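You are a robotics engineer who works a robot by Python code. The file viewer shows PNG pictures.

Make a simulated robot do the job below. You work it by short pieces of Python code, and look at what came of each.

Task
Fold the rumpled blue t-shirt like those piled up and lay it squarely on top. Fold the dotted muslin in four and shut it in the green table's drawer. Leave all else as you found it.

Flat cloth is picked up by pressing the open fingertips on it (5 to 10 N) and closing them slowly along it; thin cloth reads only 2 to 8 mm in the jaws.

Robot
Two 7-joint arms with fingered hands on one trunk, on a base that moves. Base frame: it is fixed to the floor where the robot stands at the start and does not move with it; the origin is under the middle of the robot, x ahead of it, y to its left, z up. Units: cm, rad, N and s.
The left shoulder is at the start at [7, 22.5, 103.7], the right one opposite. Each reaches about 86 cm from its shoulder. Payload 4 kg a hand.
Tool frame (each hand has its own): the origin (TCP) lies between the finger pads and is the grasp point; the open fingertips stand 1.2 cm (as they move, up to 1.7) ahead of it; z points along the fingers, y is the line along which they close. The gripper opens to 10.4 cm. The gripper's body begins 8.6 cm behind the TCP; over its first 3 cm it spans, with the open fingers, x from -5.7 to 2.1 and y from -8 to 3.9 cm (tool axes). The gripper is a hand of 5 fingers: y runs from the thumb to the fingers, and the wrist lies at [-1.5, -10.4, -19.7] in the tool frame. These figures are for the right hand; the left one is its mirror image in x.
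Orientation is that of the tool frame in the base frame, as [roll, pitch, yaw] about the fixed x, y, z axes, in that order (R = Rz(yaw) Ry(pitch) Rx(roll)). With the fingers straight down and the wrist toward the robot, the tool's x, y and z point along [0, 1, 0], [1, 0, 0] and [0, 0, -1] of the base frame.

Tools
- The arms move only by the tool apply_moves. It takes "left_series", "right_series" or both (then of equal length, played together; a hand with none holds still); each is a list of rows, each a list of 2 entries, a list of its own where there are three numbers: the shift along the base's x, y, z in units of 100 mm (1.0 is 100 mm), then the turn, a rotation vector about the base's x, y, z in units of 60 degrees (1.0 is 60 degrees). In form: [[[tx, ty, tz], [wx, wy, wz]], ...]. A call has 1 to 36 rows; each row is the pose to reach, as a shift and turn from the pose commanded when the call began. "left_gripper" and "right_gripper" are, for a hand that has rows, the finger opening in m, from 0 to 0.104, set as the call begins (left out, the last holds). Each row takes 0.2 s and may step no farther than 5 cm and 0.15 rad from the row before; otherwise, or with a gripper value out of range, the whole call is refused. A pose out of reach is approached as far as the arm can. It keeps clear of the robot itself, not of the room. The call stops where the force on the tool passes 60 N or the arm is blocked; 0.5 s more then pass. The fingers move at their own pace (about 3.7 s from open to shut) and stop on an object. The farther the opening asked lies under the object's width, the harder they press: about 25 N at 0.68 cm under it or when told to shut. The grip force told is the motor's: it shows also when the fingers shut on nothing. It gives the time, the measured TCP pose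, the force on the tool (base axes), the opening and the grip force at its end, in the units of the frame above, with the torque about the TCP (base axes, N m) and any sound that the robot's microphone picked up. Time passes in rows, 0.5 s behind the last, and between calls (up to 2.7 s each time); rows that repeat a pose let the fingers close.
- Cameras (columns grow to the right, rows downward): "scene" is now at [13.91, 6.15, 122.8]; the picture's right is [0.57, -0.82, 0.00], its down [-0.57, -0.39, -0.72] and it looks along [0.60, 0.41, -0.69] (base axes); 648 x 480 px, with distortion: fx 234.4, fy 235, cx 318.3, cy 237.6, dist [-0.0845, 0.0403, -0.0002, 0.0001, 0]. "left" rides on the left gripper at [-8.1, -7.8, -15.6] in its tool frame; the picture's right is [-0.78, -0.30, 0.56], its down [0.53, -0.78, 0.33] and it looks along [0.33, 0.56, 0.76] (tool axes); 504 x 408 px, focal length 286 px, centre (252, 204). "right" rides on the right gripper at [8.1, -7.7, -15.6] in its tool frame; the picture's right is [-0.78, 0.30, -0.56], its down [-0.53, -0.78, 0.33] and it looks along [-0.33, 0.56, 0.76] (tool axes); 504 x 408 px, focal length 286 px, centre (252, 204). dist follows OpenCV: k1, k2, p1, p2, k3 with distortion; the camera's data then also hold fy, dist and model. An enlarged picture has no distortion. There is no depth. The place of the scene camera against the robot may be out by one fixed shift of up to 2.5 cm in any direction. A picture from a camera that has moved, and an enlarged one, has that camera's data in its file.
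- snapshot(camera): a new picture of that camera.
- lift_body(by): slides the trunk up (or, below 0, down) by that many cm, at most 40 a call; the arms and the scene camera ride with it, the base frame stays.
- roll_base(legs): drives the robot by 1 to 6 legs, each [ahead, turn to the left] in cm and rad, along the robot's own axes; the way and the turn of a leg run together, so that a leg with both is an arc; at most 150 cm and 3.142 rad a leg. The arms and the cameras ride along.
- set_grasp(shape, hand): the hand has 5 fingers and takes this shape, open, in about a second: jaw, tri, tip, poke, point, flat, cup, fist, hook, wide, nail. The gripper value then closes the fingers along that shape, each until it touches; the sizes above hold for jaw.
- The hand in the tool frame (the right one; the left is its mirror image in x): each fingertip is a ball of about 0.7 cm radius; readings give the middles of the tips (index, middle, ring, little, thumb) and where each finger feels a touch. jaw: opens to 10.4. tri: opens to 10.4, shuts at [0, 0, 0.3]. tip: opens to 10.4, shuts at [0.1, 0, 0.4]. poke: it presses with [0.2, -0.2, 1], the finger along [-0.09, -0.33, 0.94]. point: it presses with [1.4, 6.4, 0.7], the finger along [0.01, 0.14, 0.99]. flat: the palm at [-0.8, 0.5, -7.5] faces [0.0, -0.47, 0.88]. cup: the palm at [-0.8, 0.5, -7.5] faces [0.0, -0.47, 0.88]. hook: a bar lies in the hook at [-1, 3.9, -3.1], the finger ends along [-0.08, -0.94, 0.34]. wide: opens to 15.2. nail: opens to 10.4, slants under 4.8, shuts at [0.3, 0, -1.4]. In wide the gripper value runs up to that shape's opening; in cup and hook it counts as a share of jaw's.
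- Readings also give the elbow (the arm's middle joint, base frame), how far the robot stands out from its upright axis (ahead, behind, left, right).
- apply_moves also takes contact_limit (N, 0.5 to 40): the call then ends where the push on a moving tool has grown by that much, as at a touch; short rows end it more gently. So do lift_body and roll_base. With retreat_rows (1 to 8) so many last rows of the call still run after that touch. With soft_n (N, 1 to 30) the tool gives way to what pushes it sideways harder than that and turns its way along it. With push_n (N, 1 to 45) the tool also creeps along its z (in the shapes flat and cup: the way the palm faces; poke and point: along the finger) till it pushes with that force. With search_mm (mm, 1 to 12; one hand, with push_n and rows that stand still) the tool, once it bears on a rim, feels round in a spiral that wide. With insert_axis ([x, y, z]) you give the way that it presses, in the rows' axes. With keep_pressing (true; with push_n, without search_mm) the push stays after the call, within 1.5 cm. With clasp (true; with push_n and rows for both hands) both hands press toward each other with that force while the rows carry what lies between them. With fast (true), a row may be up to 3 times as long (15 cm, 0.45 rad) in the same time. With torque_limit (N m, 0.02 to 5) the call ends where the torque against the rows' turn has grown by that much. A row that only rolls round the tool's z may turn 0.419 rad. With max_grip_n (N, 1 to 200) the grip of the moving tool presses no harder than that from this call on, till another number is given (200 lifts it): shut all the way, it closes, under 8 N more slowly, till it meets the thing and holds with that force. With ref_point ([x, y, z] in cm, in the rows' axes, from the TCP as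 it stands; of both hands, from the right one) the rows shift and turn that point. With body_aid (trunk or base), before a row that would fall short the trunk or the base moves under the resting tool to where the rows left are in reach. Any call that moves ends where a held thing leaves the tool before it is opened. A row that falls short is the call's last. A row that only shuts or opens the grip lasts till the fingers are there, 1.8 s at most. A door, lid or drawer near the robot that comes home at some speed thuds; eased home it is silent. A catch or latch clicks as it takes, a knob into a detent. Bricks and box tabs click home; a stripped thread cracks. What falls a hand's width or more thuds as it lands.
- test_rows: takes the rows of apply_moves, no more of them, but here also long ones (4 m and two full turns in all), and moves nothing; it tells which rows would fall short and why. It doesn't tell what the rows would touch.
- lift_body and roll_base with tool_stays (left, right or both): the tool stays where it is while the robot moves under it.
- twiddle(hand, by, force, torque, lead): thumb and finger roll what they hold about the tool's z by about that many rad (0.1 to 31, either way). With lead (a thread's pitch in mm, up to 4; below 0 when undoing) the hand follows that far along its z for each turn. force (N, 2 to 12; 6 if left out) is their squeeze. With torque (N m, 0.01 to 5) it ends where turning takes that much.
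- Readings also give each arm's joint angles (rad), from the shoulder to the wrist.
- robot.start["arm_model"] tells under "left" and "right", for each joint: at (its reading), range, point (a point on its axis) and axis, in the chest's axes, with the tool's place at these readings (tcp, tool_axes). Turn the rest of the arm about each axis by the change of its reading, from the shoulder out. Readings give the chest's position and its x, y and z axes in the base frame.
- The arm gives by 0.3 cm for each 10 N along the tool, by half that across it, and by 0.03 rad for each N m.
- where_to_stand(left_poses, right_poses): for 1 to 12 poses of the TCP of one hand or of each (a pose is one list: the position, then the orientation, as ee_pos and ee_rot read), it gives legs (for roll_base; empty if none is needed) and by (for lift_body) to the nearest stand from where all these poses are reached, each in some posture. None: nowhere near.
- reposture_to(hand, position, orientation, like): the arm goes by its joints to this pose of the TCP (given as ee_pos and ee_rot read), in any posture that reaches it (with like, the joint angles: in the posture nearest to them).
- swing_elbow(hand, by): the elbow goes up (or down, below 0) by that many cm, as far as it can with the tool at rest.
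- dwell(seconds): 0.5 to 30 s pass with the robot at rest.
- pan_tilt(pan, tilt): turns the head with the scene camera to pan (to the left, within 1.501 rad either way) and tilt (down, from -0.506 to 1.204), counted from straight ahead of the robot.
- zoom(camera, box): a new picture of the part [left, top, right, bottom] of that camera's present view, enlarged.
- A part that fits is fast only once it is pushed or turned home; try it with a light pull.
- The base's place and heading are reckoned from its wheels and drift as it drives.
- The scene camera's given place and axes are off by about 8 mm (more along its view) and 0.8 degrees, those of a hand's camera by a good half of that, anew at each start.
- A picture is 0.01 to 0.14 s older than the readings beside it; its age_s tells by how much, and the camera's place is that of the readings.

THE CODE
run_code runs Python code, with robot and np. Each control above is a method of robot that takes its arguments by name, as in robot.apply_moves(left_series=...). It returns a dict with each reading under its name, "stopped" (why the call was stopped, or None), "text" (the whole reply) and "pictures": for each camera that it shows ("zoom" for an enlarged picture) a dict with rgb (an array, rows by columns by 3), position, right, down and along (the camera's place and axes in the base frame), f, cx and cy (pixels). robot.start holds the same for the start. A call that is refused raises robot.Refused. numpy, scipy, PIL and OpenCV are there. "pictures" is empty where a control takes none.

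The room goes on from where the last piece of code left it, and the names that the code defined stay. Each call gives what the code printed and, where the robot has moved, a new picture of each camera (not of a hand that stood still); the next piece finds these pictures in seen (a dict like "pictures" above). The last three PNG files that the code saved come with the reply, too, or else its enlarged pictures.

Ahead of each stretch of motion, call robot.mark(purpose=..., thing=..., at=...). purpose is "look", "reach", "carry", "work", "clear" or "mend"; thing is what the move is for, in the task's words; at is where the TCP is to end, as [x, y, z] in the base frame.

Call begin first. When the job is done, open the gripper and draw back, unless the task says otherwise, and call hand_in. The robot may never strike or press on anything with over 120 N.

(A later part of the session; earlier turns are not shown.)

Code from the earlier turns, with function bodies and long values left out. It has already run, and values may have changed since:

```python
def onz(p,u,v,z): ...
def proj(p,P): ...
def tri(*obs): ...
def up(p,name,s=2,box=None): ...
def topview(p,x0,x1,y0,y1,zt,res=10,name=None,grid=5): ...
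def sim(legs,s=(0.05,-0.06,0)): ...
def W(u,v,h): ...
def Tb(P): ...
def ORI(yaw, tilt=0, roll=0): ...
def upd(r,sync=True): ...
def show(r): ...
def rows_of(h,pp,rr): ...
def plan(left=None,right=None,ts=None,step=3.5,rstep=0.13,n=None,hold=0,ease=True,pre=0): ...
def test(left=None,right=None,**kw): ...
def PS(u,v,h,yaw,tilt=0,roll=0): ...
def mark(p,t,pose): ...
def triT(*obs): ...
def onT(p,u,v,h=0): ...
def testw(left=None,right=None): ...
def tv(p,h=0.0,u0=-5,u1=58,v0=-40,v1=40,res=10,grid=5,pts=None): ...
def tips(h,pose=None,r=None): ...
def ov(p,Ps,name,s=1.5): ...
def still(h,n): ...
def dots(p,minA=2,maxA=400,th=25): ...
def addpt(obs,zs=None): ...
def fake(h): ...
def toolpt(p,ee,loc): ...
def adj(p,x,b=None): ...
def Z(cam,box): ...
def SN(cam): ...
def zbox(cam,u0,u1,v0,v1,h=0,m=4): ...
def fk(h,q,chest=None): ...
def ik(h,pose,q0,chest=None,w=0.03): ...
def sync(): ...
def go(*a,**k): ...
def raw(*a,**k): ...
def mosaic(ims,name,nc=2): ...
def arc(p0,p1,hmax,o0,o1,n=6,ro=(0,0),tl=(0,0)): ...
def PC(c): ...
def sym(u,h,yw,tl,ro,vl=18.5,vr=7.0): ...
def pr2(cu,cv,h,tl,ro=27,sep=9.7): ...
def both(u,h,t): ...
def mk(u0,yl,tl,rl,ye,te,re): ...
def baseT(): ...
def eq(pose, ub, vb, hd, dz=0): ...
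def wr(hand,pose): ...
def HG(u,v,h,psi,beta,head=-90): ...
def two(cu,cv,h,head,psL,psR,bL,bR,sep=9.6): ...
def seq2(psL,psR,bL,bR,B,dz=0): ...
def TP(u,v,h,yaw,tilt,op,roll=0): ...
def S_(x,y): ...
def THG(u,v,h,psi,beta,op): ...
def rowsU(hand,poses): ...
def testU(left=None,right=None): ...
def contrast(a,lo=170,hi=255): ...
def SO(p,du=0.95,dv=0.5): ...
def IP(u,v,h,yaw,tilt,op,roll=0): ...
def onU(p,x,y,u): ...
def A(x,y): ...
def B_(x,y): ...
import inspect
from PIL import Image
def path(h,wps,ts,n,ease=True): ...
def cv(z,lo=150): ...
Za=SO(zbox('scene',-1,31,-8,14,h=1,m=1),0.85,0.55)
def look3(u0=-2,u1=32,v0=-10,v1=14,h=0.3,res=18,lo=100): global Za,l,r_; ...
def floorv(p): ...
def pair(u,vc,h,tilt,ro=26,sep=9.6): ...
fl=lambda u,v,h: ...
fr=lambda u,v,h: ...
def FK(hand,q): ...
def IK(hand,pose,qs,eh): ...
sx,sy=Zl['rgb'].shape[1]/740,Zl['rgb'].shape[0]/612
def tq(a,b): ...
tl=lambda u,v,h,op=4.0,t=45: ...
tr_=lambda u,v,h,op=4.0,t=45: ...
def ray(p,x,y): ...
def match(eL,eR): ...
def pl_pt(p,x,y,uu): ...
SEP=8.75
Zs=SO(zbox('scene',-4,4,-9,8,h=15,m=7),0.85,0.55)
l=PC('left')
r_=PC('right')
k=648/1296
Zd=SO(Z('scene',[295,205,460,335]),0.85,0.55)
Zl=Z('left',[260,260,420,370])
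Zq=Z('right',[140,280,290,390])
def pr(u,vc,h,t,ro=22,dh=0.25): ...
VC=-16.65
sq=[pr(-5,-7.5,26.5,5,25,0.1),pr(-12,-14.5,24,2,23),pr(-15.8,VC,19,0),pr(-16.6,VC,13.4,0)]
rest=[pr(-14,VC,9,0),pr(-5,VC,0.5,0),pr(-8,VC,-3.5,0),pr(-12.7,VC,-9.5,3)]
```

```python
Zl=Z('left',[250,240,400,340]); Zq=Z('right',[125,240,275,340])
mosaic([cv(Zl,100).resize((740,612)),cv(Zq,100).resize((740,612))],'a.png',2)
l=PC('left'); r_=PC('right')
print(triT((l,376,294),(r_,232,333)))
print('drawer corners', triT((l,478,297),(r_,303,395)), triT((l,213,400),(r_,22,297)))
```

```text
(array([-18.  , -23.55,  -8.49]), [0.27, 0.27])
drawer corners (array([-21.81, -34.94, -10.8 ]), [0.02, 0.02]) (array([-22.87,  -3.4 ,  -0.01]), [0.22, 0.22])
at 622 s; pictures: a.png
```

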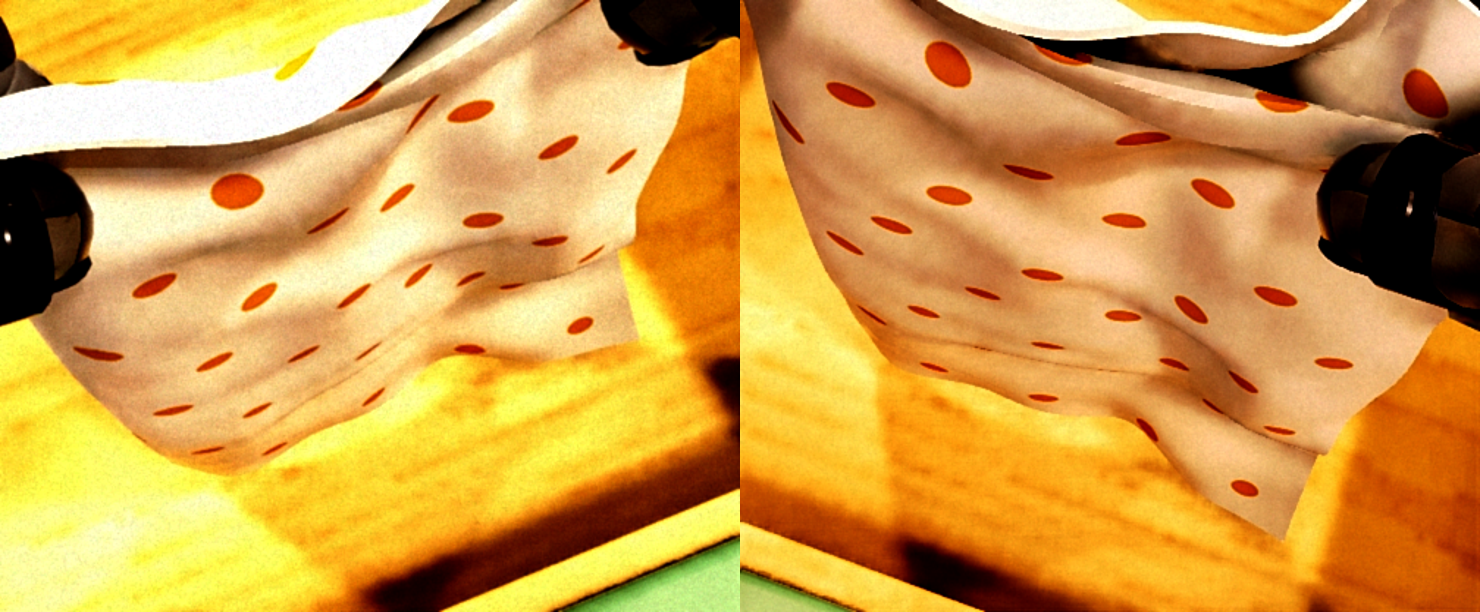

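```python
sq=[pr(-16.3,VC,12.2,0),pr(-14.2,VC,10.5,0),pr(-11,VC,7.5,0),pr(-8,VC,4.3,0),pr(-5.4,VC,1.2,0)]
mark('work','dotted muslin: second fold',sq[-1][0])
r=go(left=[p[0] for p in sq],right=[p[1] for p in sq],ts=[0.7,1.6,2.7,3.8,4.9],n=17)
for hnd in ['left','right']:
    t=tips(hnd); print(hnd,[np.round(Tb(p),2) for p in t[[0,4]]],np.linalg.norm(t[0]-t[4]))
def lookD(h=-11.3,lo=100):
    global Za,l,r_
    Za=SO(zbox('scene',-20,0,-27,-6,h=-10,m=2),0.85,0.55); l=PC('left'); r_=PC('right')
    mosaic([Image.fromarray(contrast(np.array(tv(p,h,-24,2,-28,-5,19,2)),lo).astype('uint8')) for p in (Za,r_,l)],'m.png',3)
lookD()
```

```text
t=626.1 stopped=None
 left: T[ -5.43 -12.22   1.52] F[-0.9, -1.1, 0.7] w=0.0 g=19.7 q=[ 1.23  0.13 -1.88  1.69  0.41 -1.29  2.29] elb=[-7.16 24.67 29.1 ]
 right: T[ -5.34 -20.99   1.02] F[0.4, -0.8, 0.2] w=0.0 g=20.3 q=[ 1.13  1.02 -1.7   1.77  1.02 -0.41  0.86] elb=[-40.21 -43.51  32.4 ]
  > left joints allow a turn about the tool's z of: [6.283, -1.745]
  > right joints allow a turn about the tool's z of: [2.793, 0.0]
left [array([ -5.  , -12.55,   1.23]), array([ -6.54, -12.27,   1.24])] 1.565662798944906
right [array([ -4.99, -20.69,   0.62]), array([ -6.5 , -20.82,   0.6 ])] 1.5152887513606137
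at 626 s; pictures: scene, right, left, m.png
```

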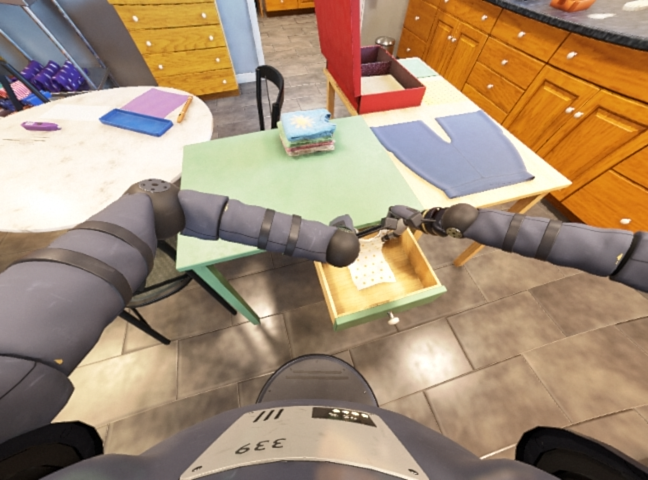

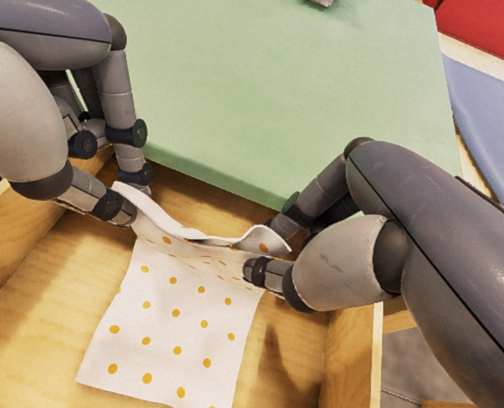

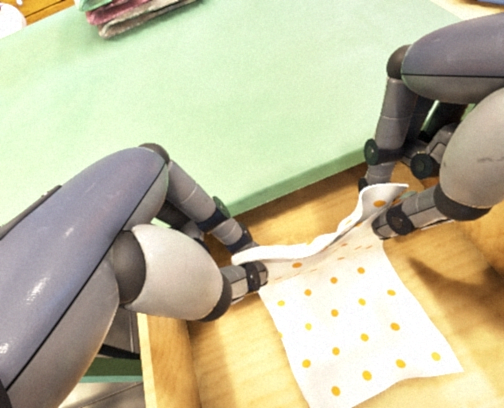

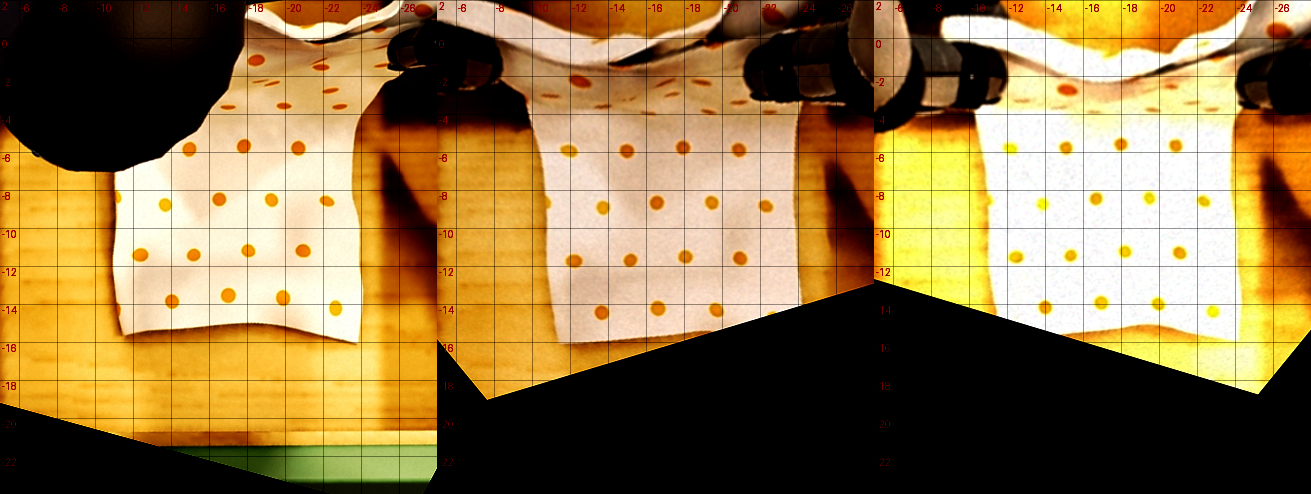

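```python
def ondots(p,h,pts):
    return [proj(p,W(u,v,h)) for u,v in pts]
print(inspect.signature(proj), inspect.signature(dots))
Zl=Z('left',[270,270,480,408]); Zq=Z('right',[65,270,275,408]); Zs=SO(Z('scene',[345,255,405,300]),0.85,0.55)
mosaic([cv(Zl,100).resize((740,612)),cv(Zq,60).resize((740,612))],'a.png',2)
cv(Zs,60).resize((1296,962)).save('s.png')
for a,b in [((336,391),(112,369)),((367,376),(147,378)),((401,364),(181,393)),((306,363),(114,329)),((335,352),(146,341)),((365,338),(177,350)),((395,326),(207,363)),((308,327),(146,305)),((336,314),(175,313)),((362,302),(204,324)),((391,293),(231,336)),((307,293),(173,281)),((333,281),(201,290)),((361,270),(228,301))]:
    print(triT((l,*a),(r_,*b)))
```

```text
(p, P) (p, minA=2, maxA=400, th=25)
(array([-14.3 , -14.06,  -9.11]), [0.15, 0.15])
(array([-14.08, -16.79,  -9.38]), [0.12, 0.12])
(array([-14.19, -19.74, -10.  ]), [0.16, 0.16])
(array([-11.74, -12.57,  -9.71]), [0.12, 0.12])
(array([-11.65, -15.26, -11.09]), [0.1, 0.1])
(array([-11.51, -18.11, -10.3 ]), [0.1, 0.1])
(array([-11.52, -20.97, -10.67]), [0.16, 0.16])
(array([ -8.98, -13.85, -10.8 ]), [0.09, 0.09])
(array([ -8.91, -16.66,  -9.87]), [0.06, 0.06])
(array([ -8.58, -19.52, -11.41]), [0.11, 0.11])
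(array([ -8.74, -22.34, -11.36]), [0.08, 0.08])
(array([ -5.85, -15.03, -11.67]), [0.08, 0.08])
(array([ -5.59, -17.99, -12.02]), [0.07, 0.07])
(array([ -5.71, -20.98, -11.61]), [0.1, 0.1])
at 626 s; pictures: a.png, s.png
```

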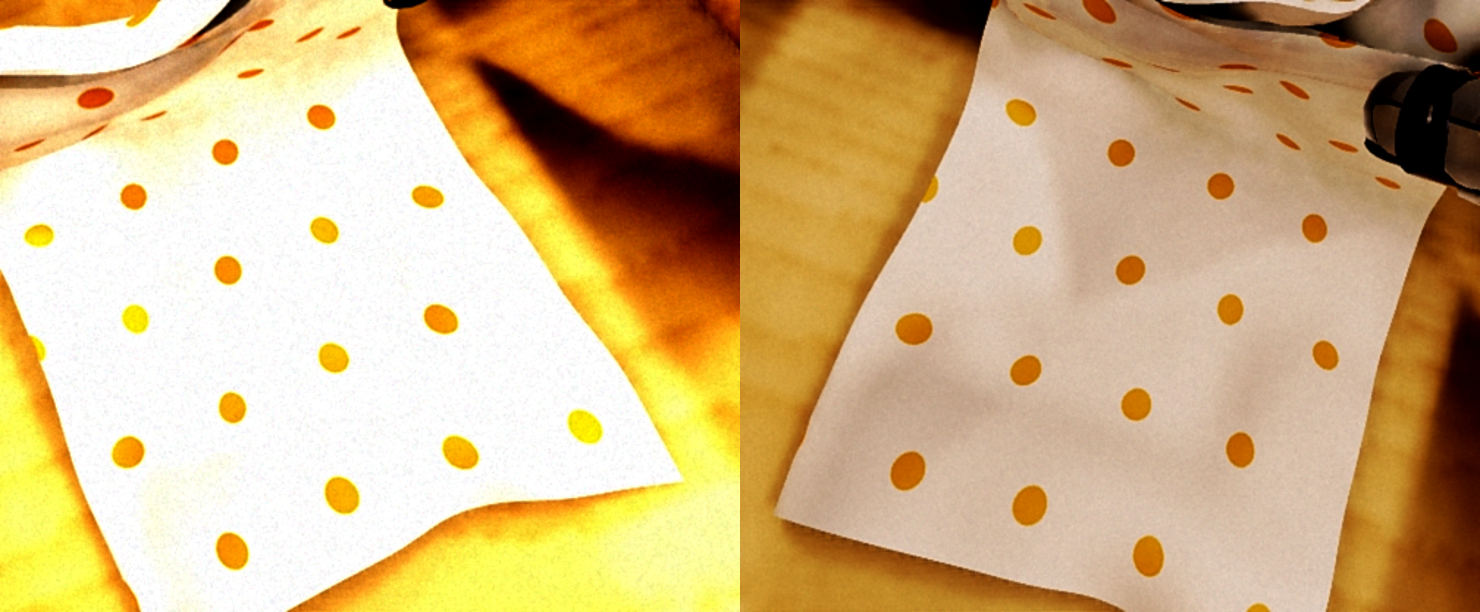

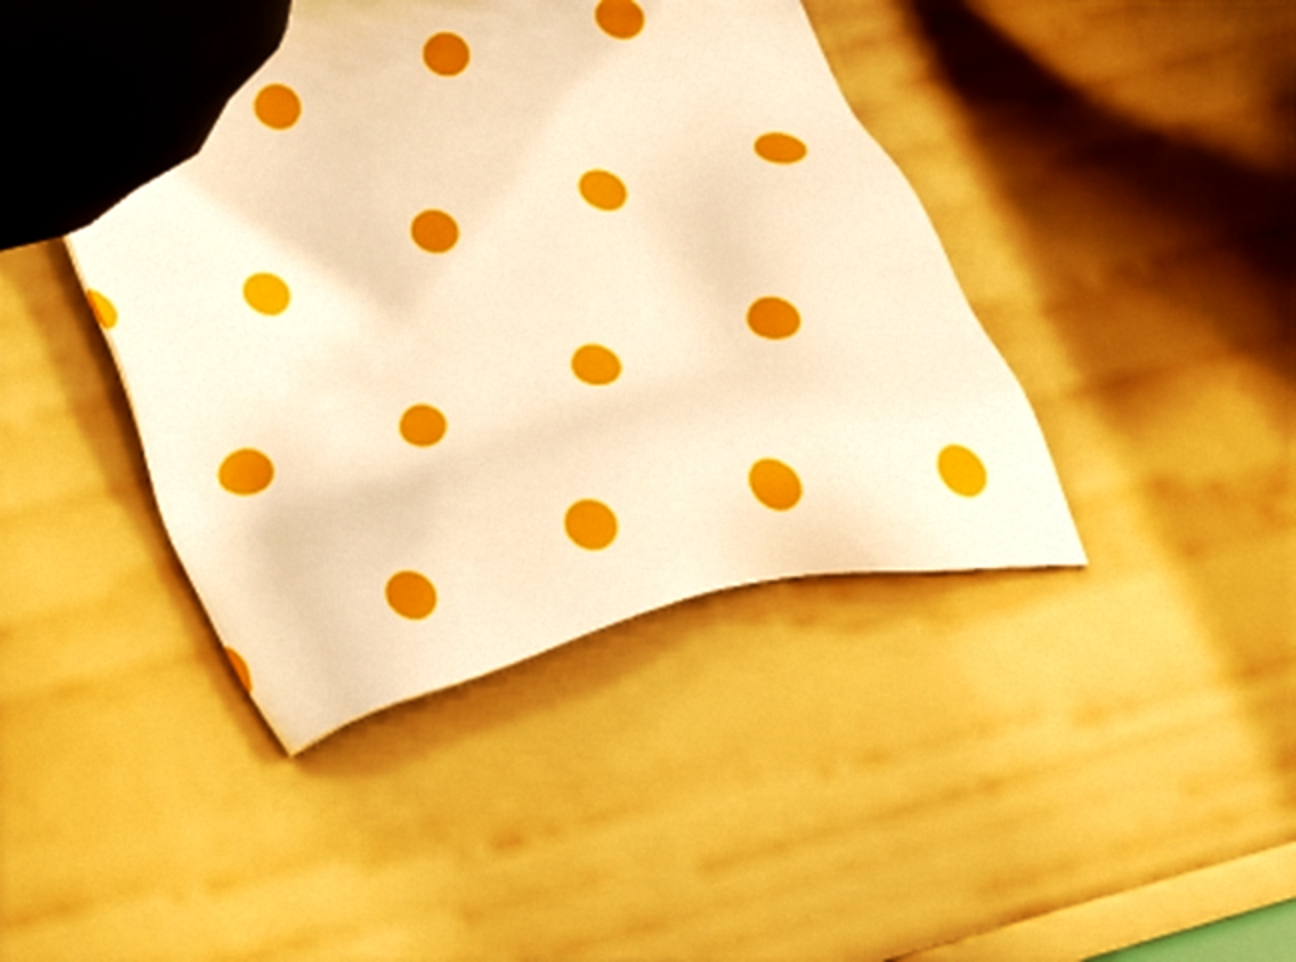

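```python
prs=[((232,551),(908,470),(411,594)),((342,495),(1029,505),(590,524)),((460,452),(1148,556),(775,484)),((585,427),None,(961,470)),((128,452),(913,328),(246,471)),((232,407),(1026,370),(422,425)),((333,358),(1136,404),(596,364)),((441,319),(1240,449),(773,317)),((135,318),(1027,240),(266,293)),((228,270),(1130,270),(434,231)),((324,230),(1230,309),(602,189)),((427,196),(1325,354),(780,148)),((133,196),(1121,153),(277,106)),((225,152),(1220,186),(446,54)),((321,116),(1314,228),(619,17))]
for a,b,c in prs:
    o=[(Zl,a[0]*sx,a[1]*sy),(Zs,c[0]*.5,c[1]*480/962)]
    s1=triT(*o)[0]
    s2_=tq(a,b)[0] if b else None
    print(np.round(s1,2),None if s2_ is None else np.round(s2_,2))
print('corners',triT((Zq,(777-740)*sx,515*sy),(Zs,292*.5,755*480/962)),triT((Zl,682*sx,482*sy),(Zs,1087*.5,565*480/962)))
```

```text
[-14.14 -13.97 -10.69] [-14.29 -14.04  -9.39]
[-13.9  -16.82 -10.45] [-14.08 -16.8   -9.31]
[-13.96 -19.76 -10.64] [-14.16 -19.7   -9.89]
[-14.39 -22.63 -10.92] None
[-11.52 -12.45 -11.24] [-11.77 -12.58  -9.71]
[-11.42 -15.33 -11.52] [-11.66 -15.34 -10.44]
[-11.24 -18.17 -11.35] [-11.46 -18.14 -10.68]
[-11.33 -20.98 -11.11] [-11.54 -20.96 -10.64]
[ -8.66 -13.87 -11.77] [ -8.97 -13.9  -10.62]
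[ -8.41 -16.71 -11.68] [ -8.7  -16.66 -10.74]
[ -8.33 -19.58 -11.93] [ -8.57 -19.52 -11.39]
[ -8.55 -22.39 -11.57] [ -8.76 -22.34 -11.19]
[ -5.71 -15.12 -11.74] [ -6.   -15.1  -10.96]
[ -5.46 -18.09 -11.98] [ -5.74 -18.01 -11.29]
[ -5.44 -21.12 -12.31] [ -5.73 -20.98 -11.64]
corners (array([-15.93, -11.53, -10.95]), [0.16, 0.16]) (array([-16.01, -24.12, -11.69]), [0.13, 0.13])
at 626 s; pictures: none, as the robot has not moved
```

```python
def pq(u,h,t,dh,du,vc=-16.85,ro=22): return PS(u-du,vc+SEP/2,h+dh,0,t,-ro),PS(u+du,vc-SEP/2,h-dh,0,t,ro)
sq=[pq(-5.8,-1.0,0,0.25,0,-16.7),pq(-7.4,-3.3,2,0.22,0.08),pq(-9.9,-5.7,5,0.15,0.17),pq(-12.0,-7.7,8,0.08,0.22)]
mark('work','dotted muslin: second fold',sq[-1][0])
r=go(left=[p[0] for p in sq],right=[p[1] for p in sq],ts=[1,2,3.1,4.2],n=13,contact_limit=12)
for hnd in ['left','right']:
    t=tips(hnd); print(hnd,[np.round(Tb(p),2) for p in t[[0,4]]],np.linalg.norm(t[0]-t[4]))
lookD(-11.0)
```

```text
t=631.4 stopped=None
 left: T[-12.21 -12.48  -7.58] F[-1.4, 0.2, 0.6] w=0.0 g=20.0 q=[ 0.92  0.02 -1.97  1.55  0.   -1.42  2.39] elb=[-13.03  22.49  19.9 ]
 right: T[-11.81 -21.21  -7.8 ] F[0.7, -1.4, 1.4] w=0.0 g=19.6 q=[ 0.54  1.05 -1.33  1.75  0.34 -0.21  1.18] elb=[-47.49 -42.16  25.3 ]
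  > left joints allow a turn about the tool's z of: [1.745, -1.222]
  > right joints allow a turn about the tool's z of: [2.793, -5.236]
left [array([-11.75, -12.81,  -7.8 ]), array([-13.27, -12.53,  -8.02])] 1.5656627989449063
right [array([-11.41, -20.91,  -8.15]), array([-12.91, -21.03,  -8.37])] 1.515288751360611
at 631 s; pictures: scene, right, left, m.png
```

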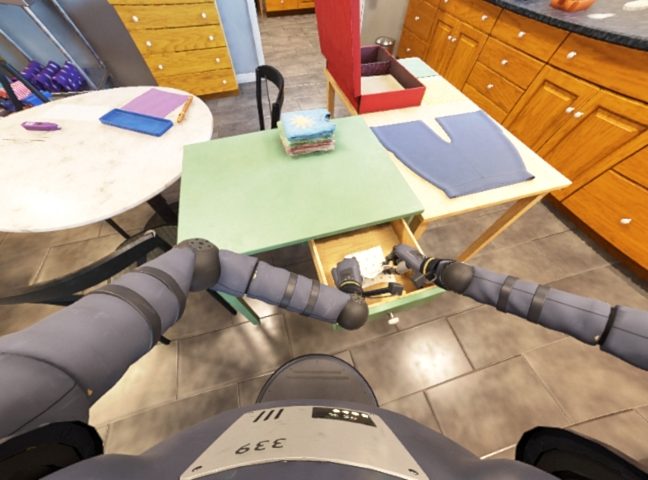

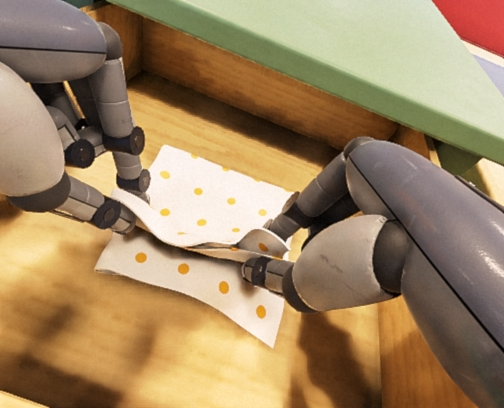

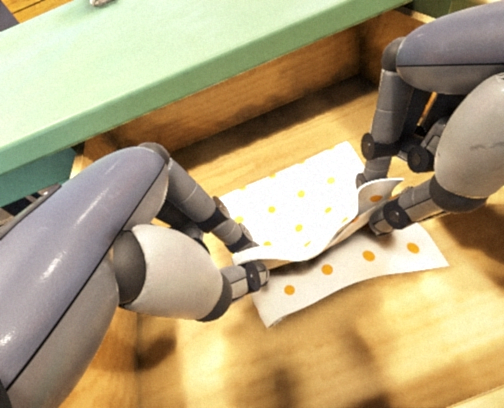

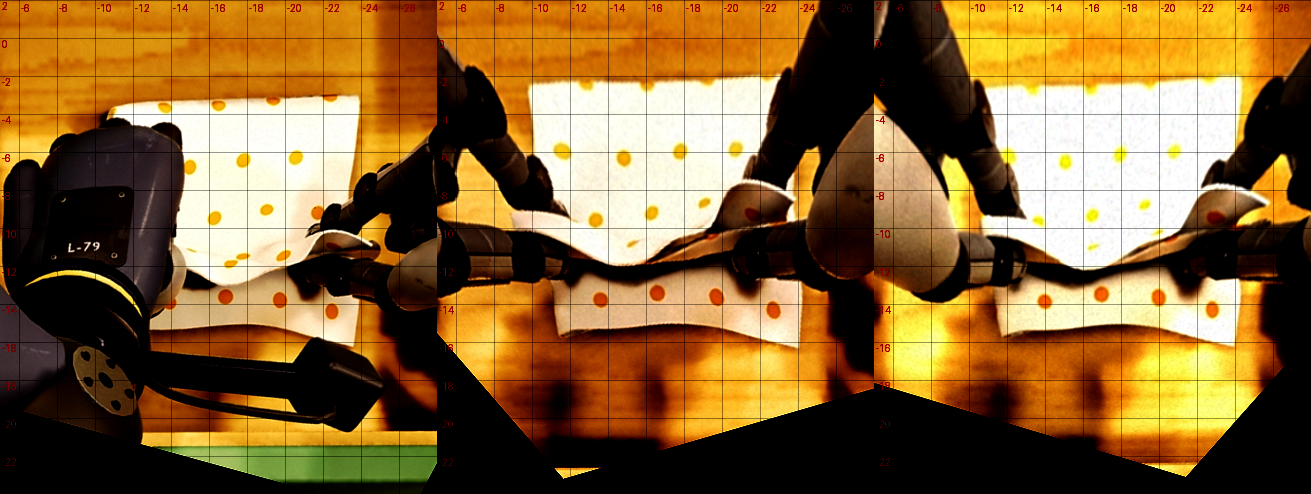

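```python
sq=[pq(-12.9,-9.1,10,0.0,0.15)]
r=go(left=[p[0] for p in sq],right=[p[1] for p in sq],n=3,contact_limit=10)
if not r['stopped']:
    sq=[pq(-13.6,-9.1,7,0,0.15),pq(-14.3,-9.0,4,0,0.15),pq(-14.7,-8.0,3,0,0.1),pq(-14.3,-5,3,0,0),pq(-13.5,-1.5,3,0,0)]
    mark('clear','dotted muslin: let go',sq[-1][0])
    r=go(left=[p[0] for p in sq],right=[p[1] for p in sq],ts=[1,2,2.8,3.8,4.8],n=14,ease=False,lg=3.0,rg=3.0,contact_limit=12)
for hnd in ['left','right']:
    t=tips(hnd); print(hnd,[np.round(Tb(p),2) for p in t[[0,4]]],np.linalg.norm(t[0]-t[4]))
lookD(-11.0)
```

```text
t=632.7 stopped=None
 left: T[-13.08 -12.52  -9.15] F[-0.5, -0.7, -0.2] w=0.0 g=19.7 q=[ 0.88 -0.   -1.99  1.5  -0.05 -1.42  2.41] elb=[-14.1   22.03  18.8 ]
 right: T[-12.78 -21.34  -9.1 ] F[0.3, -2.3, 0.6] w=0.0 g=20.0 q=[ 0.39  1.03 -1.19  1.73  0.22 -0.17  1.2 ] elb=[-49.4  -41.38  23.7 ]
  > left joints allow a turn about the tool's z of: [1.92, -1.222]
  > right joints allow a turn about the tool's z of: [2.967, -5.236]
t=637.5 stopped=None
 left: T[-13.48 -12.46  -1.47] F[-0.7, -1.2, -0.6] w=3.04 g=0.0 q=[ 1.    0.06 -1.86  1.75  0.16 -1.51  2.31] elb=[-10.99  23.3   22.2 ]
 right: T[-13.46 -21.18  -1.46] F[-0.5, -0.6, -0.5] w=3.08 g=0.1 q=[ 0.8   1.19 -1.5   1.96  0.62 -0.34  1.06] elb=[-47.72 -44.45  30.9 ]
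  > left joints allow a turn about the tool's z of: [5.236, -1.396]
  > right joints allow a turn about the tool's z of: [2.618, -0.175]
left [array([-11.13, -12.65,  -1.75]), array([-15.75, -12.57,  -1.89])] 4.622001730852118
right [array([-11.26, -21.03,  -1.71]), array([-15.77, -21.1 ,  -1.83])] 4.5118732251693405
at 637 s; pictures: scene, right, left, m.png
```

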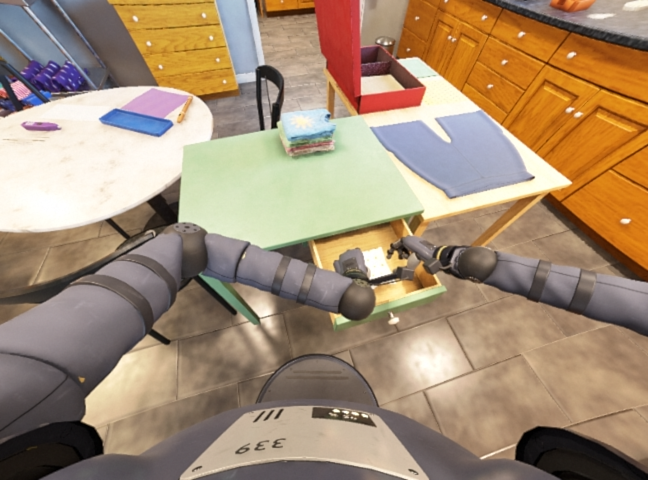

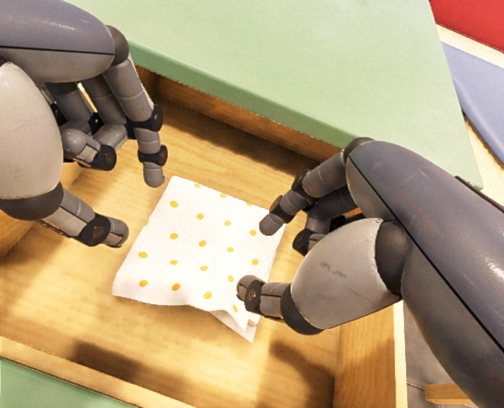

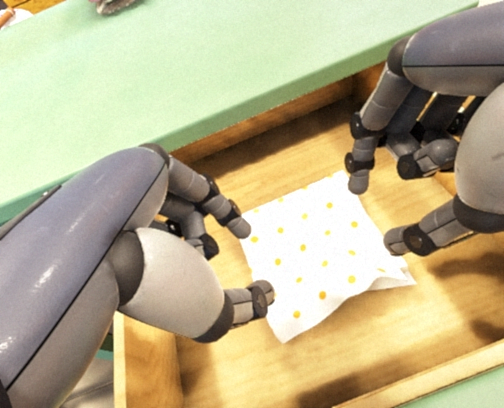

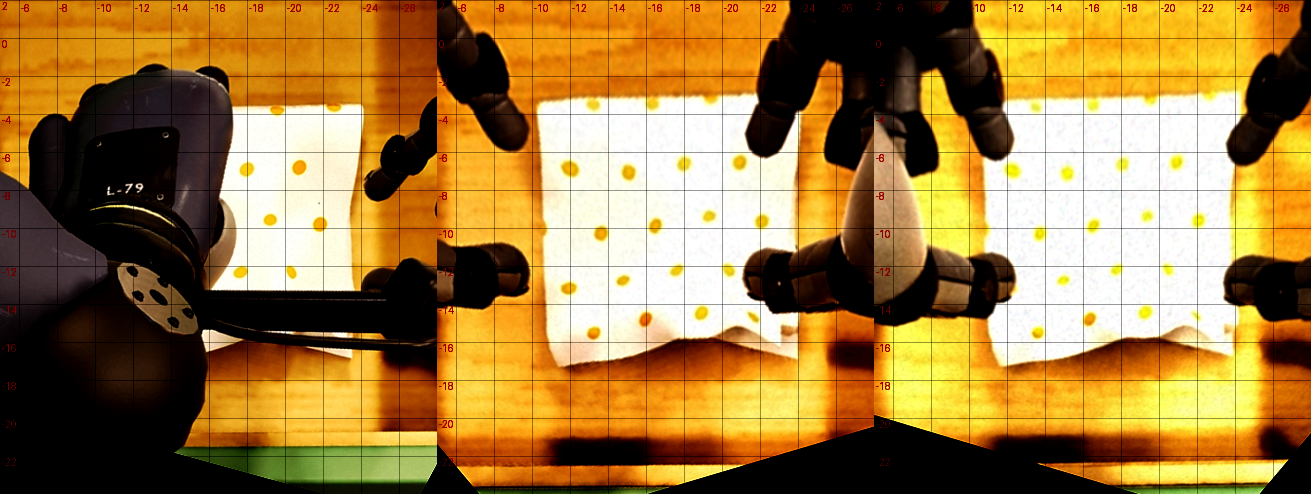

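```python
Zl=Z('left',[235,165,425,350]); Zq=Z('right',[100,165,290,350])
mosaic([cv(Zl,120).resize((740,720)),cv(Zq,120).resize((740,720))],'a.png',2)
Zl2=Z('left',[345,235,425,300]); Zq2=Z('right',[185,280,265,345])
mosaic([cv(Zl2,120).resize((740,612)),cv(Zq2,120).resize((740,612))],'b.png',2)
for a,b in [((296,314),(143,283)),((322,295),(176,287)),((352,280),(207,294)),((301,279),(174,262)),((328,234),(227,222)),((303,246),(200,216)),((278,259),(174,236))]:
    print(triT((l,*a),(r_,*b)))
print('corners',triT((l,283,343),(r_,111,293)),triT((l,415,283),(r_,252,342)))
```

```text
(array([-16.03, -13.66,  -9.09]), [0.03, 0.03])
(array([-15.33, -16.21,  -9.26]), [0.02, 0.02])
(array([-15.25, -18.83,  -8.46]), [0.04, 0.04])
(array([-13.47, -15.14,  -9.1 ]), [0.0, 0.0])
(array([-13.7 , -17.89,  -0.74]), [0.85, 0.85])
(array([-13.66, -16.17,  -1.23]), [0.77, 0.77])
(array([-10.72, -13.9 ,  -9.88]), [0.1, 0.1])
corners (array([-17.71, -11.97,  -8.68]), [0.01, 0.01]) (array([-16.45, -24.27, -12.34]), [0.09, 0.09])
at 637 s; pictures: a.png, b.png
```

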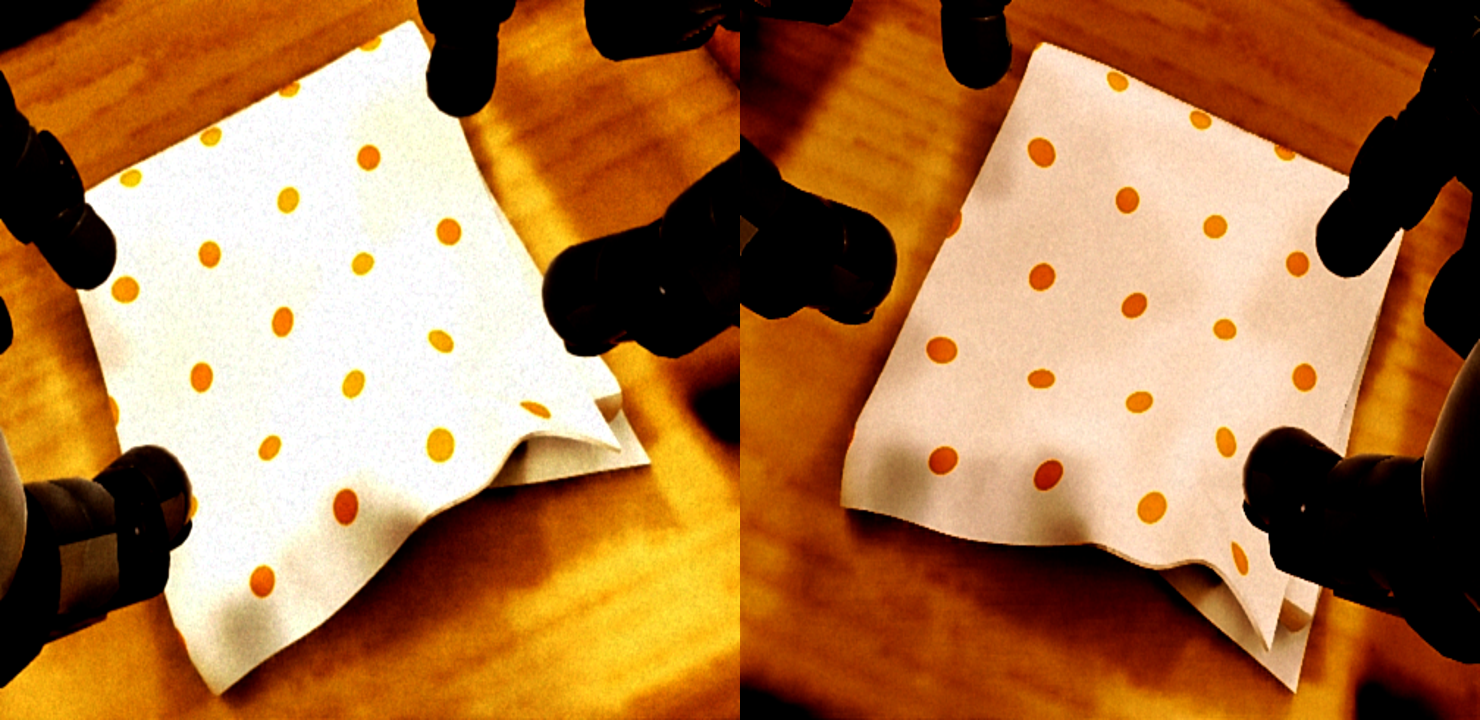

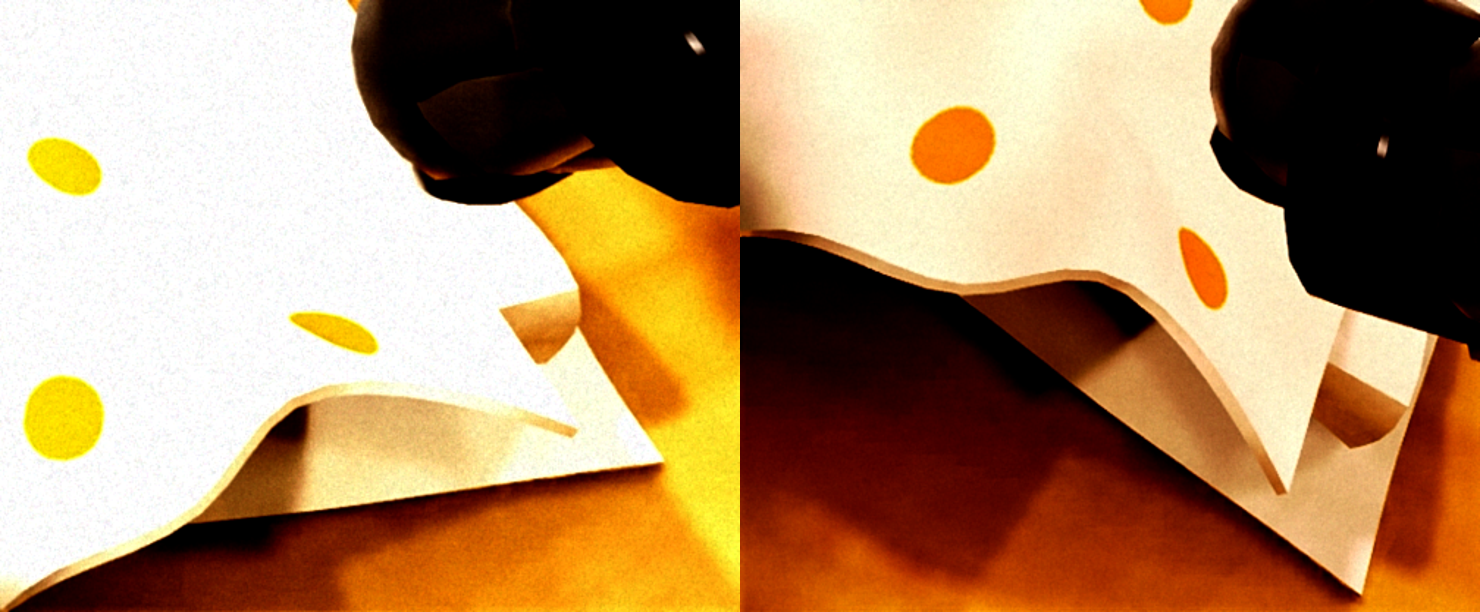

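```python
L=[PS(-13,-10,3.5,0,3,-21),PS(-11.5,-3,6.5,0,3,-18),PS(-10,5,7,0,3,-14),PS(-8.5,11,7,0,3,-10),PS(-8,13,7,0,3,-10)]
R=[PS(-16,-21.3,2.5,0,8,21),PS(-24,-20.5,4.2,2,28,15),PS(-31,-18.8,0.8,4,52,7),PS(-33.2,-17.2,-5,6,70,1),PS(-32,-16.7,-7.6,6,75,0)]
fin=[PS(-26.6,-16.7,-7.7,6,75,0),PS(-13,-16.7,-7.7,6,75,0),PS(0.4,-16.7,-7.7,6,75,0)]
testU(left=L+[L[-1]]*3,right=R+fin)
mark('reach','drawer knob',R[-1])
r=go(left=L,right=R,ts=[1,2.1,3.2,4.2,5],n=19,lg=6,rg=5)
r=robot.set_grasp(shape='tri',hand='right'); upd(r); sync()
r_=PC('right'); Zk=SO(zbox('scene',-29,-22,-21,-12,h=-7.7,m=1),0.85,0.55); Zq=Z('right',[150,130,350,330])
mosaic([Image.fromarray(Zk['rgb']),Image.fromarray(Zq['rgb'])],'a.png',2)
Zd=SO(zbox('scene',-18,-2,-25,-9,h=-11,m=2),0.85,0.55); cv(Zd,90).resize((1296,962)).save('s.png')
```

```text
every row is in reach
t=641.8 stopped=None
 left: T[-8.   12.97  6.98] F[-1.3, 0.3, -0.6] w=5.98 g=0.1 q=[ 1.24  0.83 -1.89  2.41  0.29 -1.53  2.08] elb=[-10.03  46.81  32.3 ]
 right: T[-32.   -16.65  -7.62] F[-2.0, -3.2, 3.8] w=4.93 g=0.1 q=[-0.28  0.73 -1.14  1.27 -2.33 -1.6   2.77] elb=[-61.16 -31.1   15.6 ]
  > left joints allow a turn about the tool's z of: [1.396, -1.047]
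  > right joints allow a turn about the tool's z of: [0.349, -3.491]
at 643 s; pictures: scene, right, left, a.png, s.png
```

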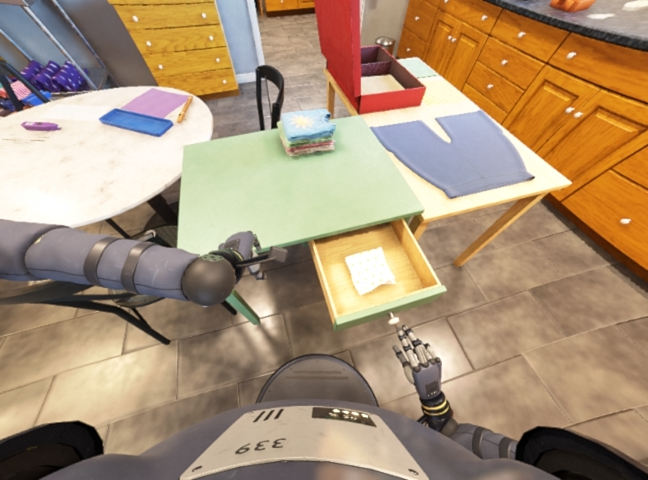

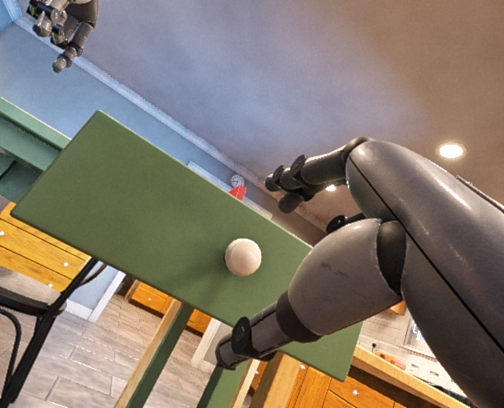

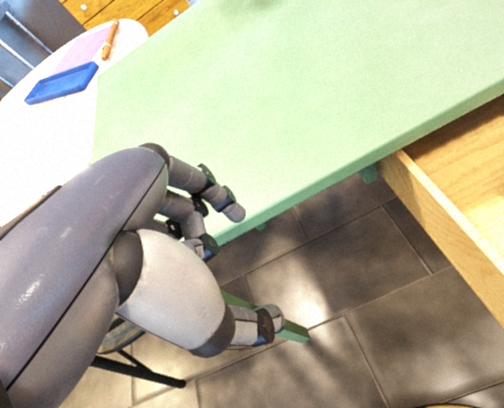

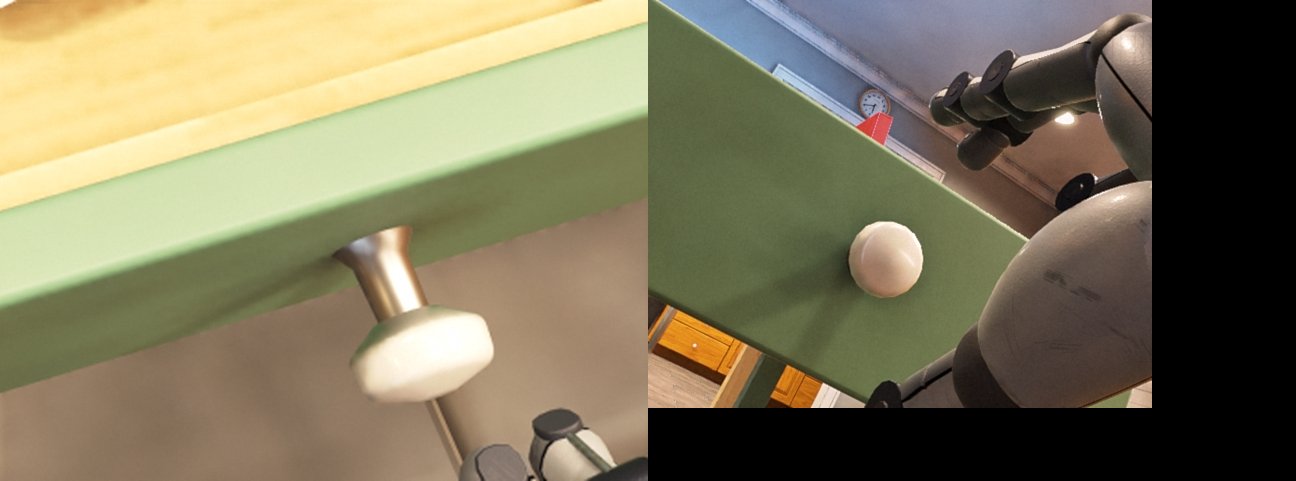

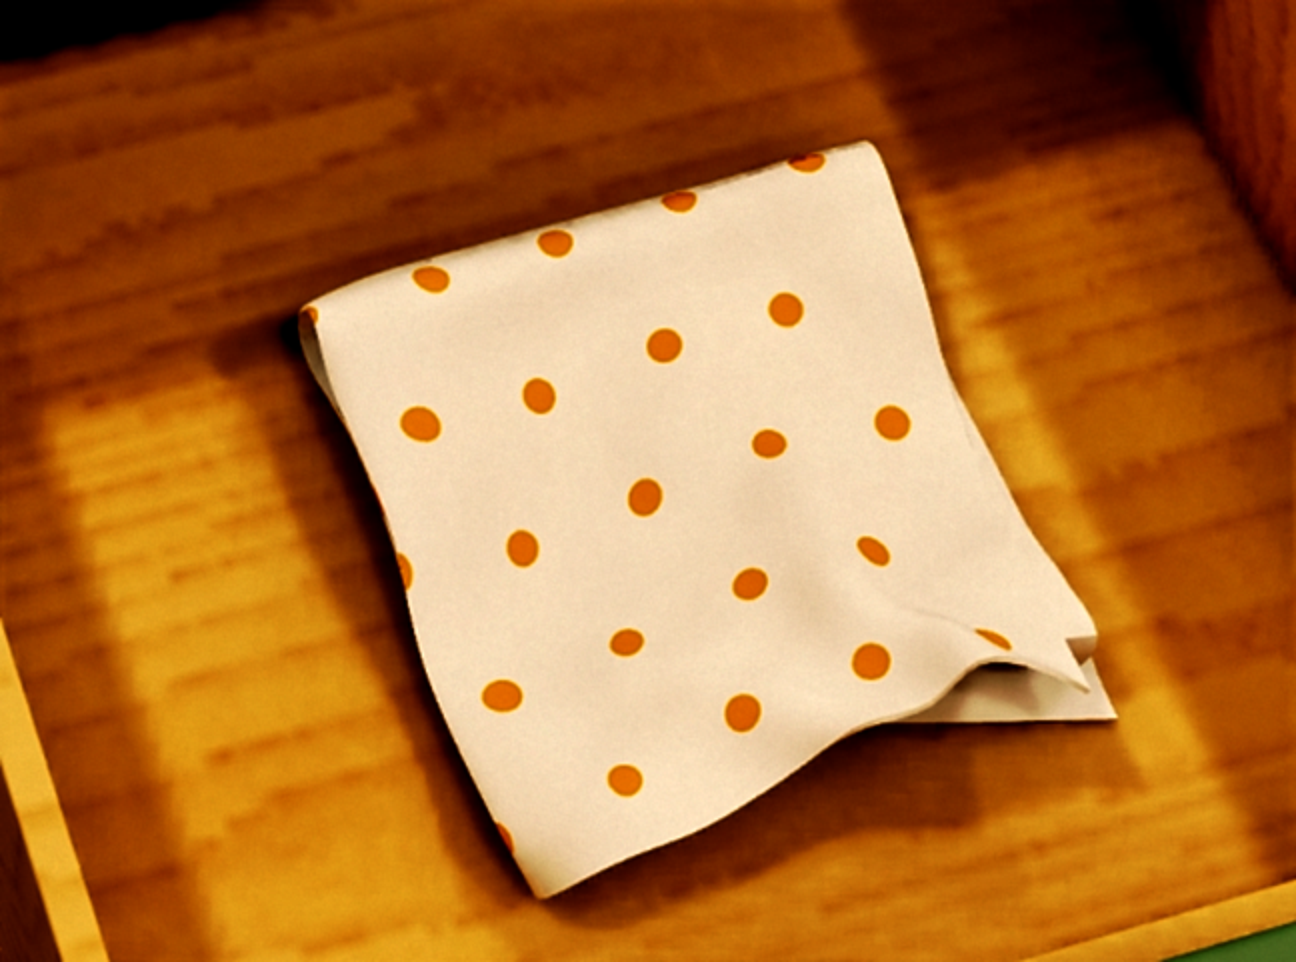

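```python
K,e=triT((Zk,422,350),(Zq,886-648,259)); print(K,e)
print('packet corners',[np.round(onT(Zd,x*.5,y*480/962,-10.8),1) for x,y in [(303,310),(872,142),(1115,717),(541,897)]])
assert np.linalg.norm(K-np.array([-27.3,-16.8,-7.7]))<1.2
G=PS(K[0]+0.55,K[1],K[2],6,75,0)
testU(right=[G,PS(-13,K[1],K[2],6,75,0),PS(0.6,K[1],K[2],6,75,0)])
mark('reach','drawer knob',G)
r=go(right=[PS(-30.5,K[1],K[2],6,75,0),G],ts=[1.3,3],n=11,rg=4.8)
print([np.round(Tb(p),2) for p in tips('right')])
Zq=Z('right',[170,170,350,330])
```

```text
[-27.3  -17.07  -7.83] [0.16, 0.16]
packet corners [array([ -4.3, -11. , -10.8]), array([ -3.7, -24. , -10.8]), array([-16.9, -23.4, -10.8]), array([-17.3, -11.3, -10.8])]
every row is in reach
t=645.3 stopped=None
 left: T[-7.99 12.98  6.98] F[-1.4, 0.3, -0.7] w=5.98 g=0.0 q=[ 1.24  0.83 -1.89  2.41  0.29 -1.53  2.08] elb=[-10.03  46.81  32.3 ]
 right: T[-26.78 -17.08  -7.75] F[-0.3, -1.8, 3.7] w=4.73 g=0.1 q=[-0.19  0.7  -1.13  1.26 -2.31 -1.52  2.8 ] elb=[-58.72 -31.05  14.6 ]
  > right joints allow a turn about the tool's z of: [0.349, -2.967]
[array([-25.66, -16.12,  -4.81]), array([-25.51, -17.83,  -4.73]), array([-32.04, -20.14,  -7.05]), array([-32.64, -21.21,  -7.01]), array([-27.24, -17.12, -10.85])]
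at 645 s; pictures: scene, right, 1109_zoom.png
```

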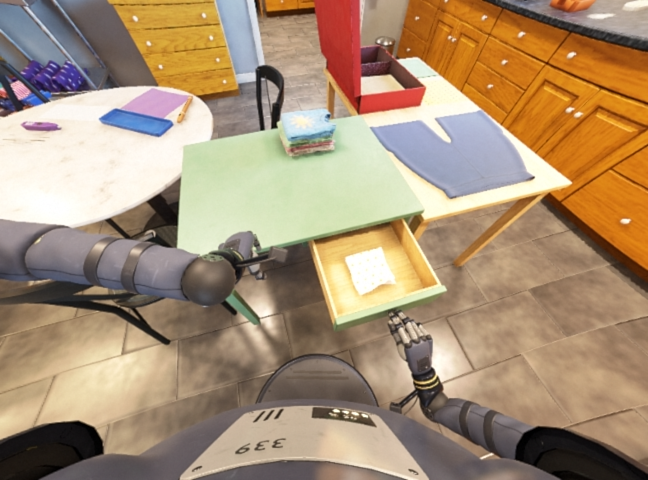

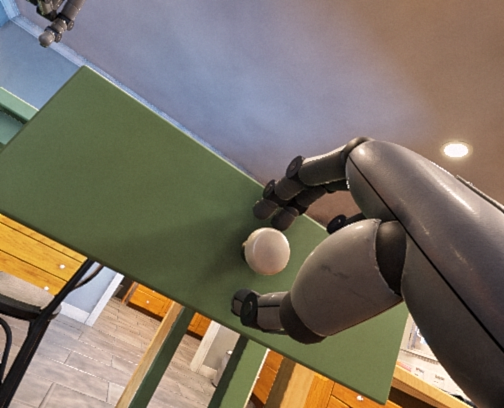

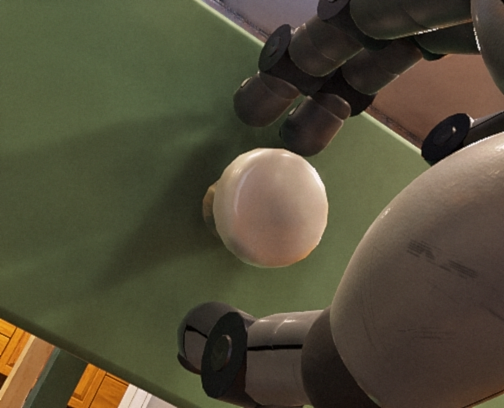

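```python
r=raw(['right'],5,rg=0,max_grip_n=25)
E=PS(-2.2,-16.85,-7.8,6,75,0)
mark('work',"green table's drawer: shut it",PS(0.2,-16.85,-7.8,6,75,0))
r=go(right=[E],n=22,soft_n=6)
print([np.round(Tb(p),2) for p in tips('right')])
Zk=SO(zbox('scene',-6,3,-34,0,h=-5,m=2),0.85,0.55)
```

```text
t=648.1 stopped=None
 left: T[-7.95 13.    6.97] F[-1.5, 0.3, -0.7] w=5.98 g=0.0 q=[ 1.24  0.83 -1.89  2.41  0.29 -1.53  2.08] elb=[-10.03  46.81  32.3 ]
 right: T[-26.65 -17.07  -7.77] F[1.7, -0.8, 1.9] w=1.28 g=25.0 q=[-0.18  0.7  -1.13  1.26 -2.31 -1.52  2.8 ] elb=[-58.63 -31.06  14.5 ]
  > right joints allow a turn about the tool's z of: [0.349, -2.967]
  right_touch: [[0.78, 1.3, -0.51], [-0.41, 1.17, 0.91], None, None, [0.01, -1.2, 0.07]]
t=653.0 stopped=None
 left: T[-8.13 13.06  7.05] F[-0.8, 0.0, 0.3] w=5.98 g=0.1 q=[ 1.24  0.83 -1.89  2.41  0.29 -1.53  2.08] elb=[-10.03  46.81  32.3 ]
 right: T[ -3.11 -16.58  -7.72] F[-15.2, 0.4, 3.2] w=1.38 g=25.3 q=[ 0.28  0.36 -1.13  0.83 -2.24 -1.3   2.94] elb=[-43.01 -25.03  10.6 ]
  > right joints allow a turn about the tool's z of: [0.175, -2.793]
  right_touch: [[0.55, 0.86, -0.68], [-0.52, 0.8, 0.64], None, None, [0.07, -1.38, -0.54]]
[array([ -3.  , -15.75,  -7.3 ]), array([ -2.82, -17.44,  -6.53]), array([ -9.52, -19.44,  -6.63]), array([ -9.9 , -20.62,  -6.69]), array([ -3.14, -16.39,  -9.28])]
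at 653 s; pictures: scene, right, 1115_zoom.png
```

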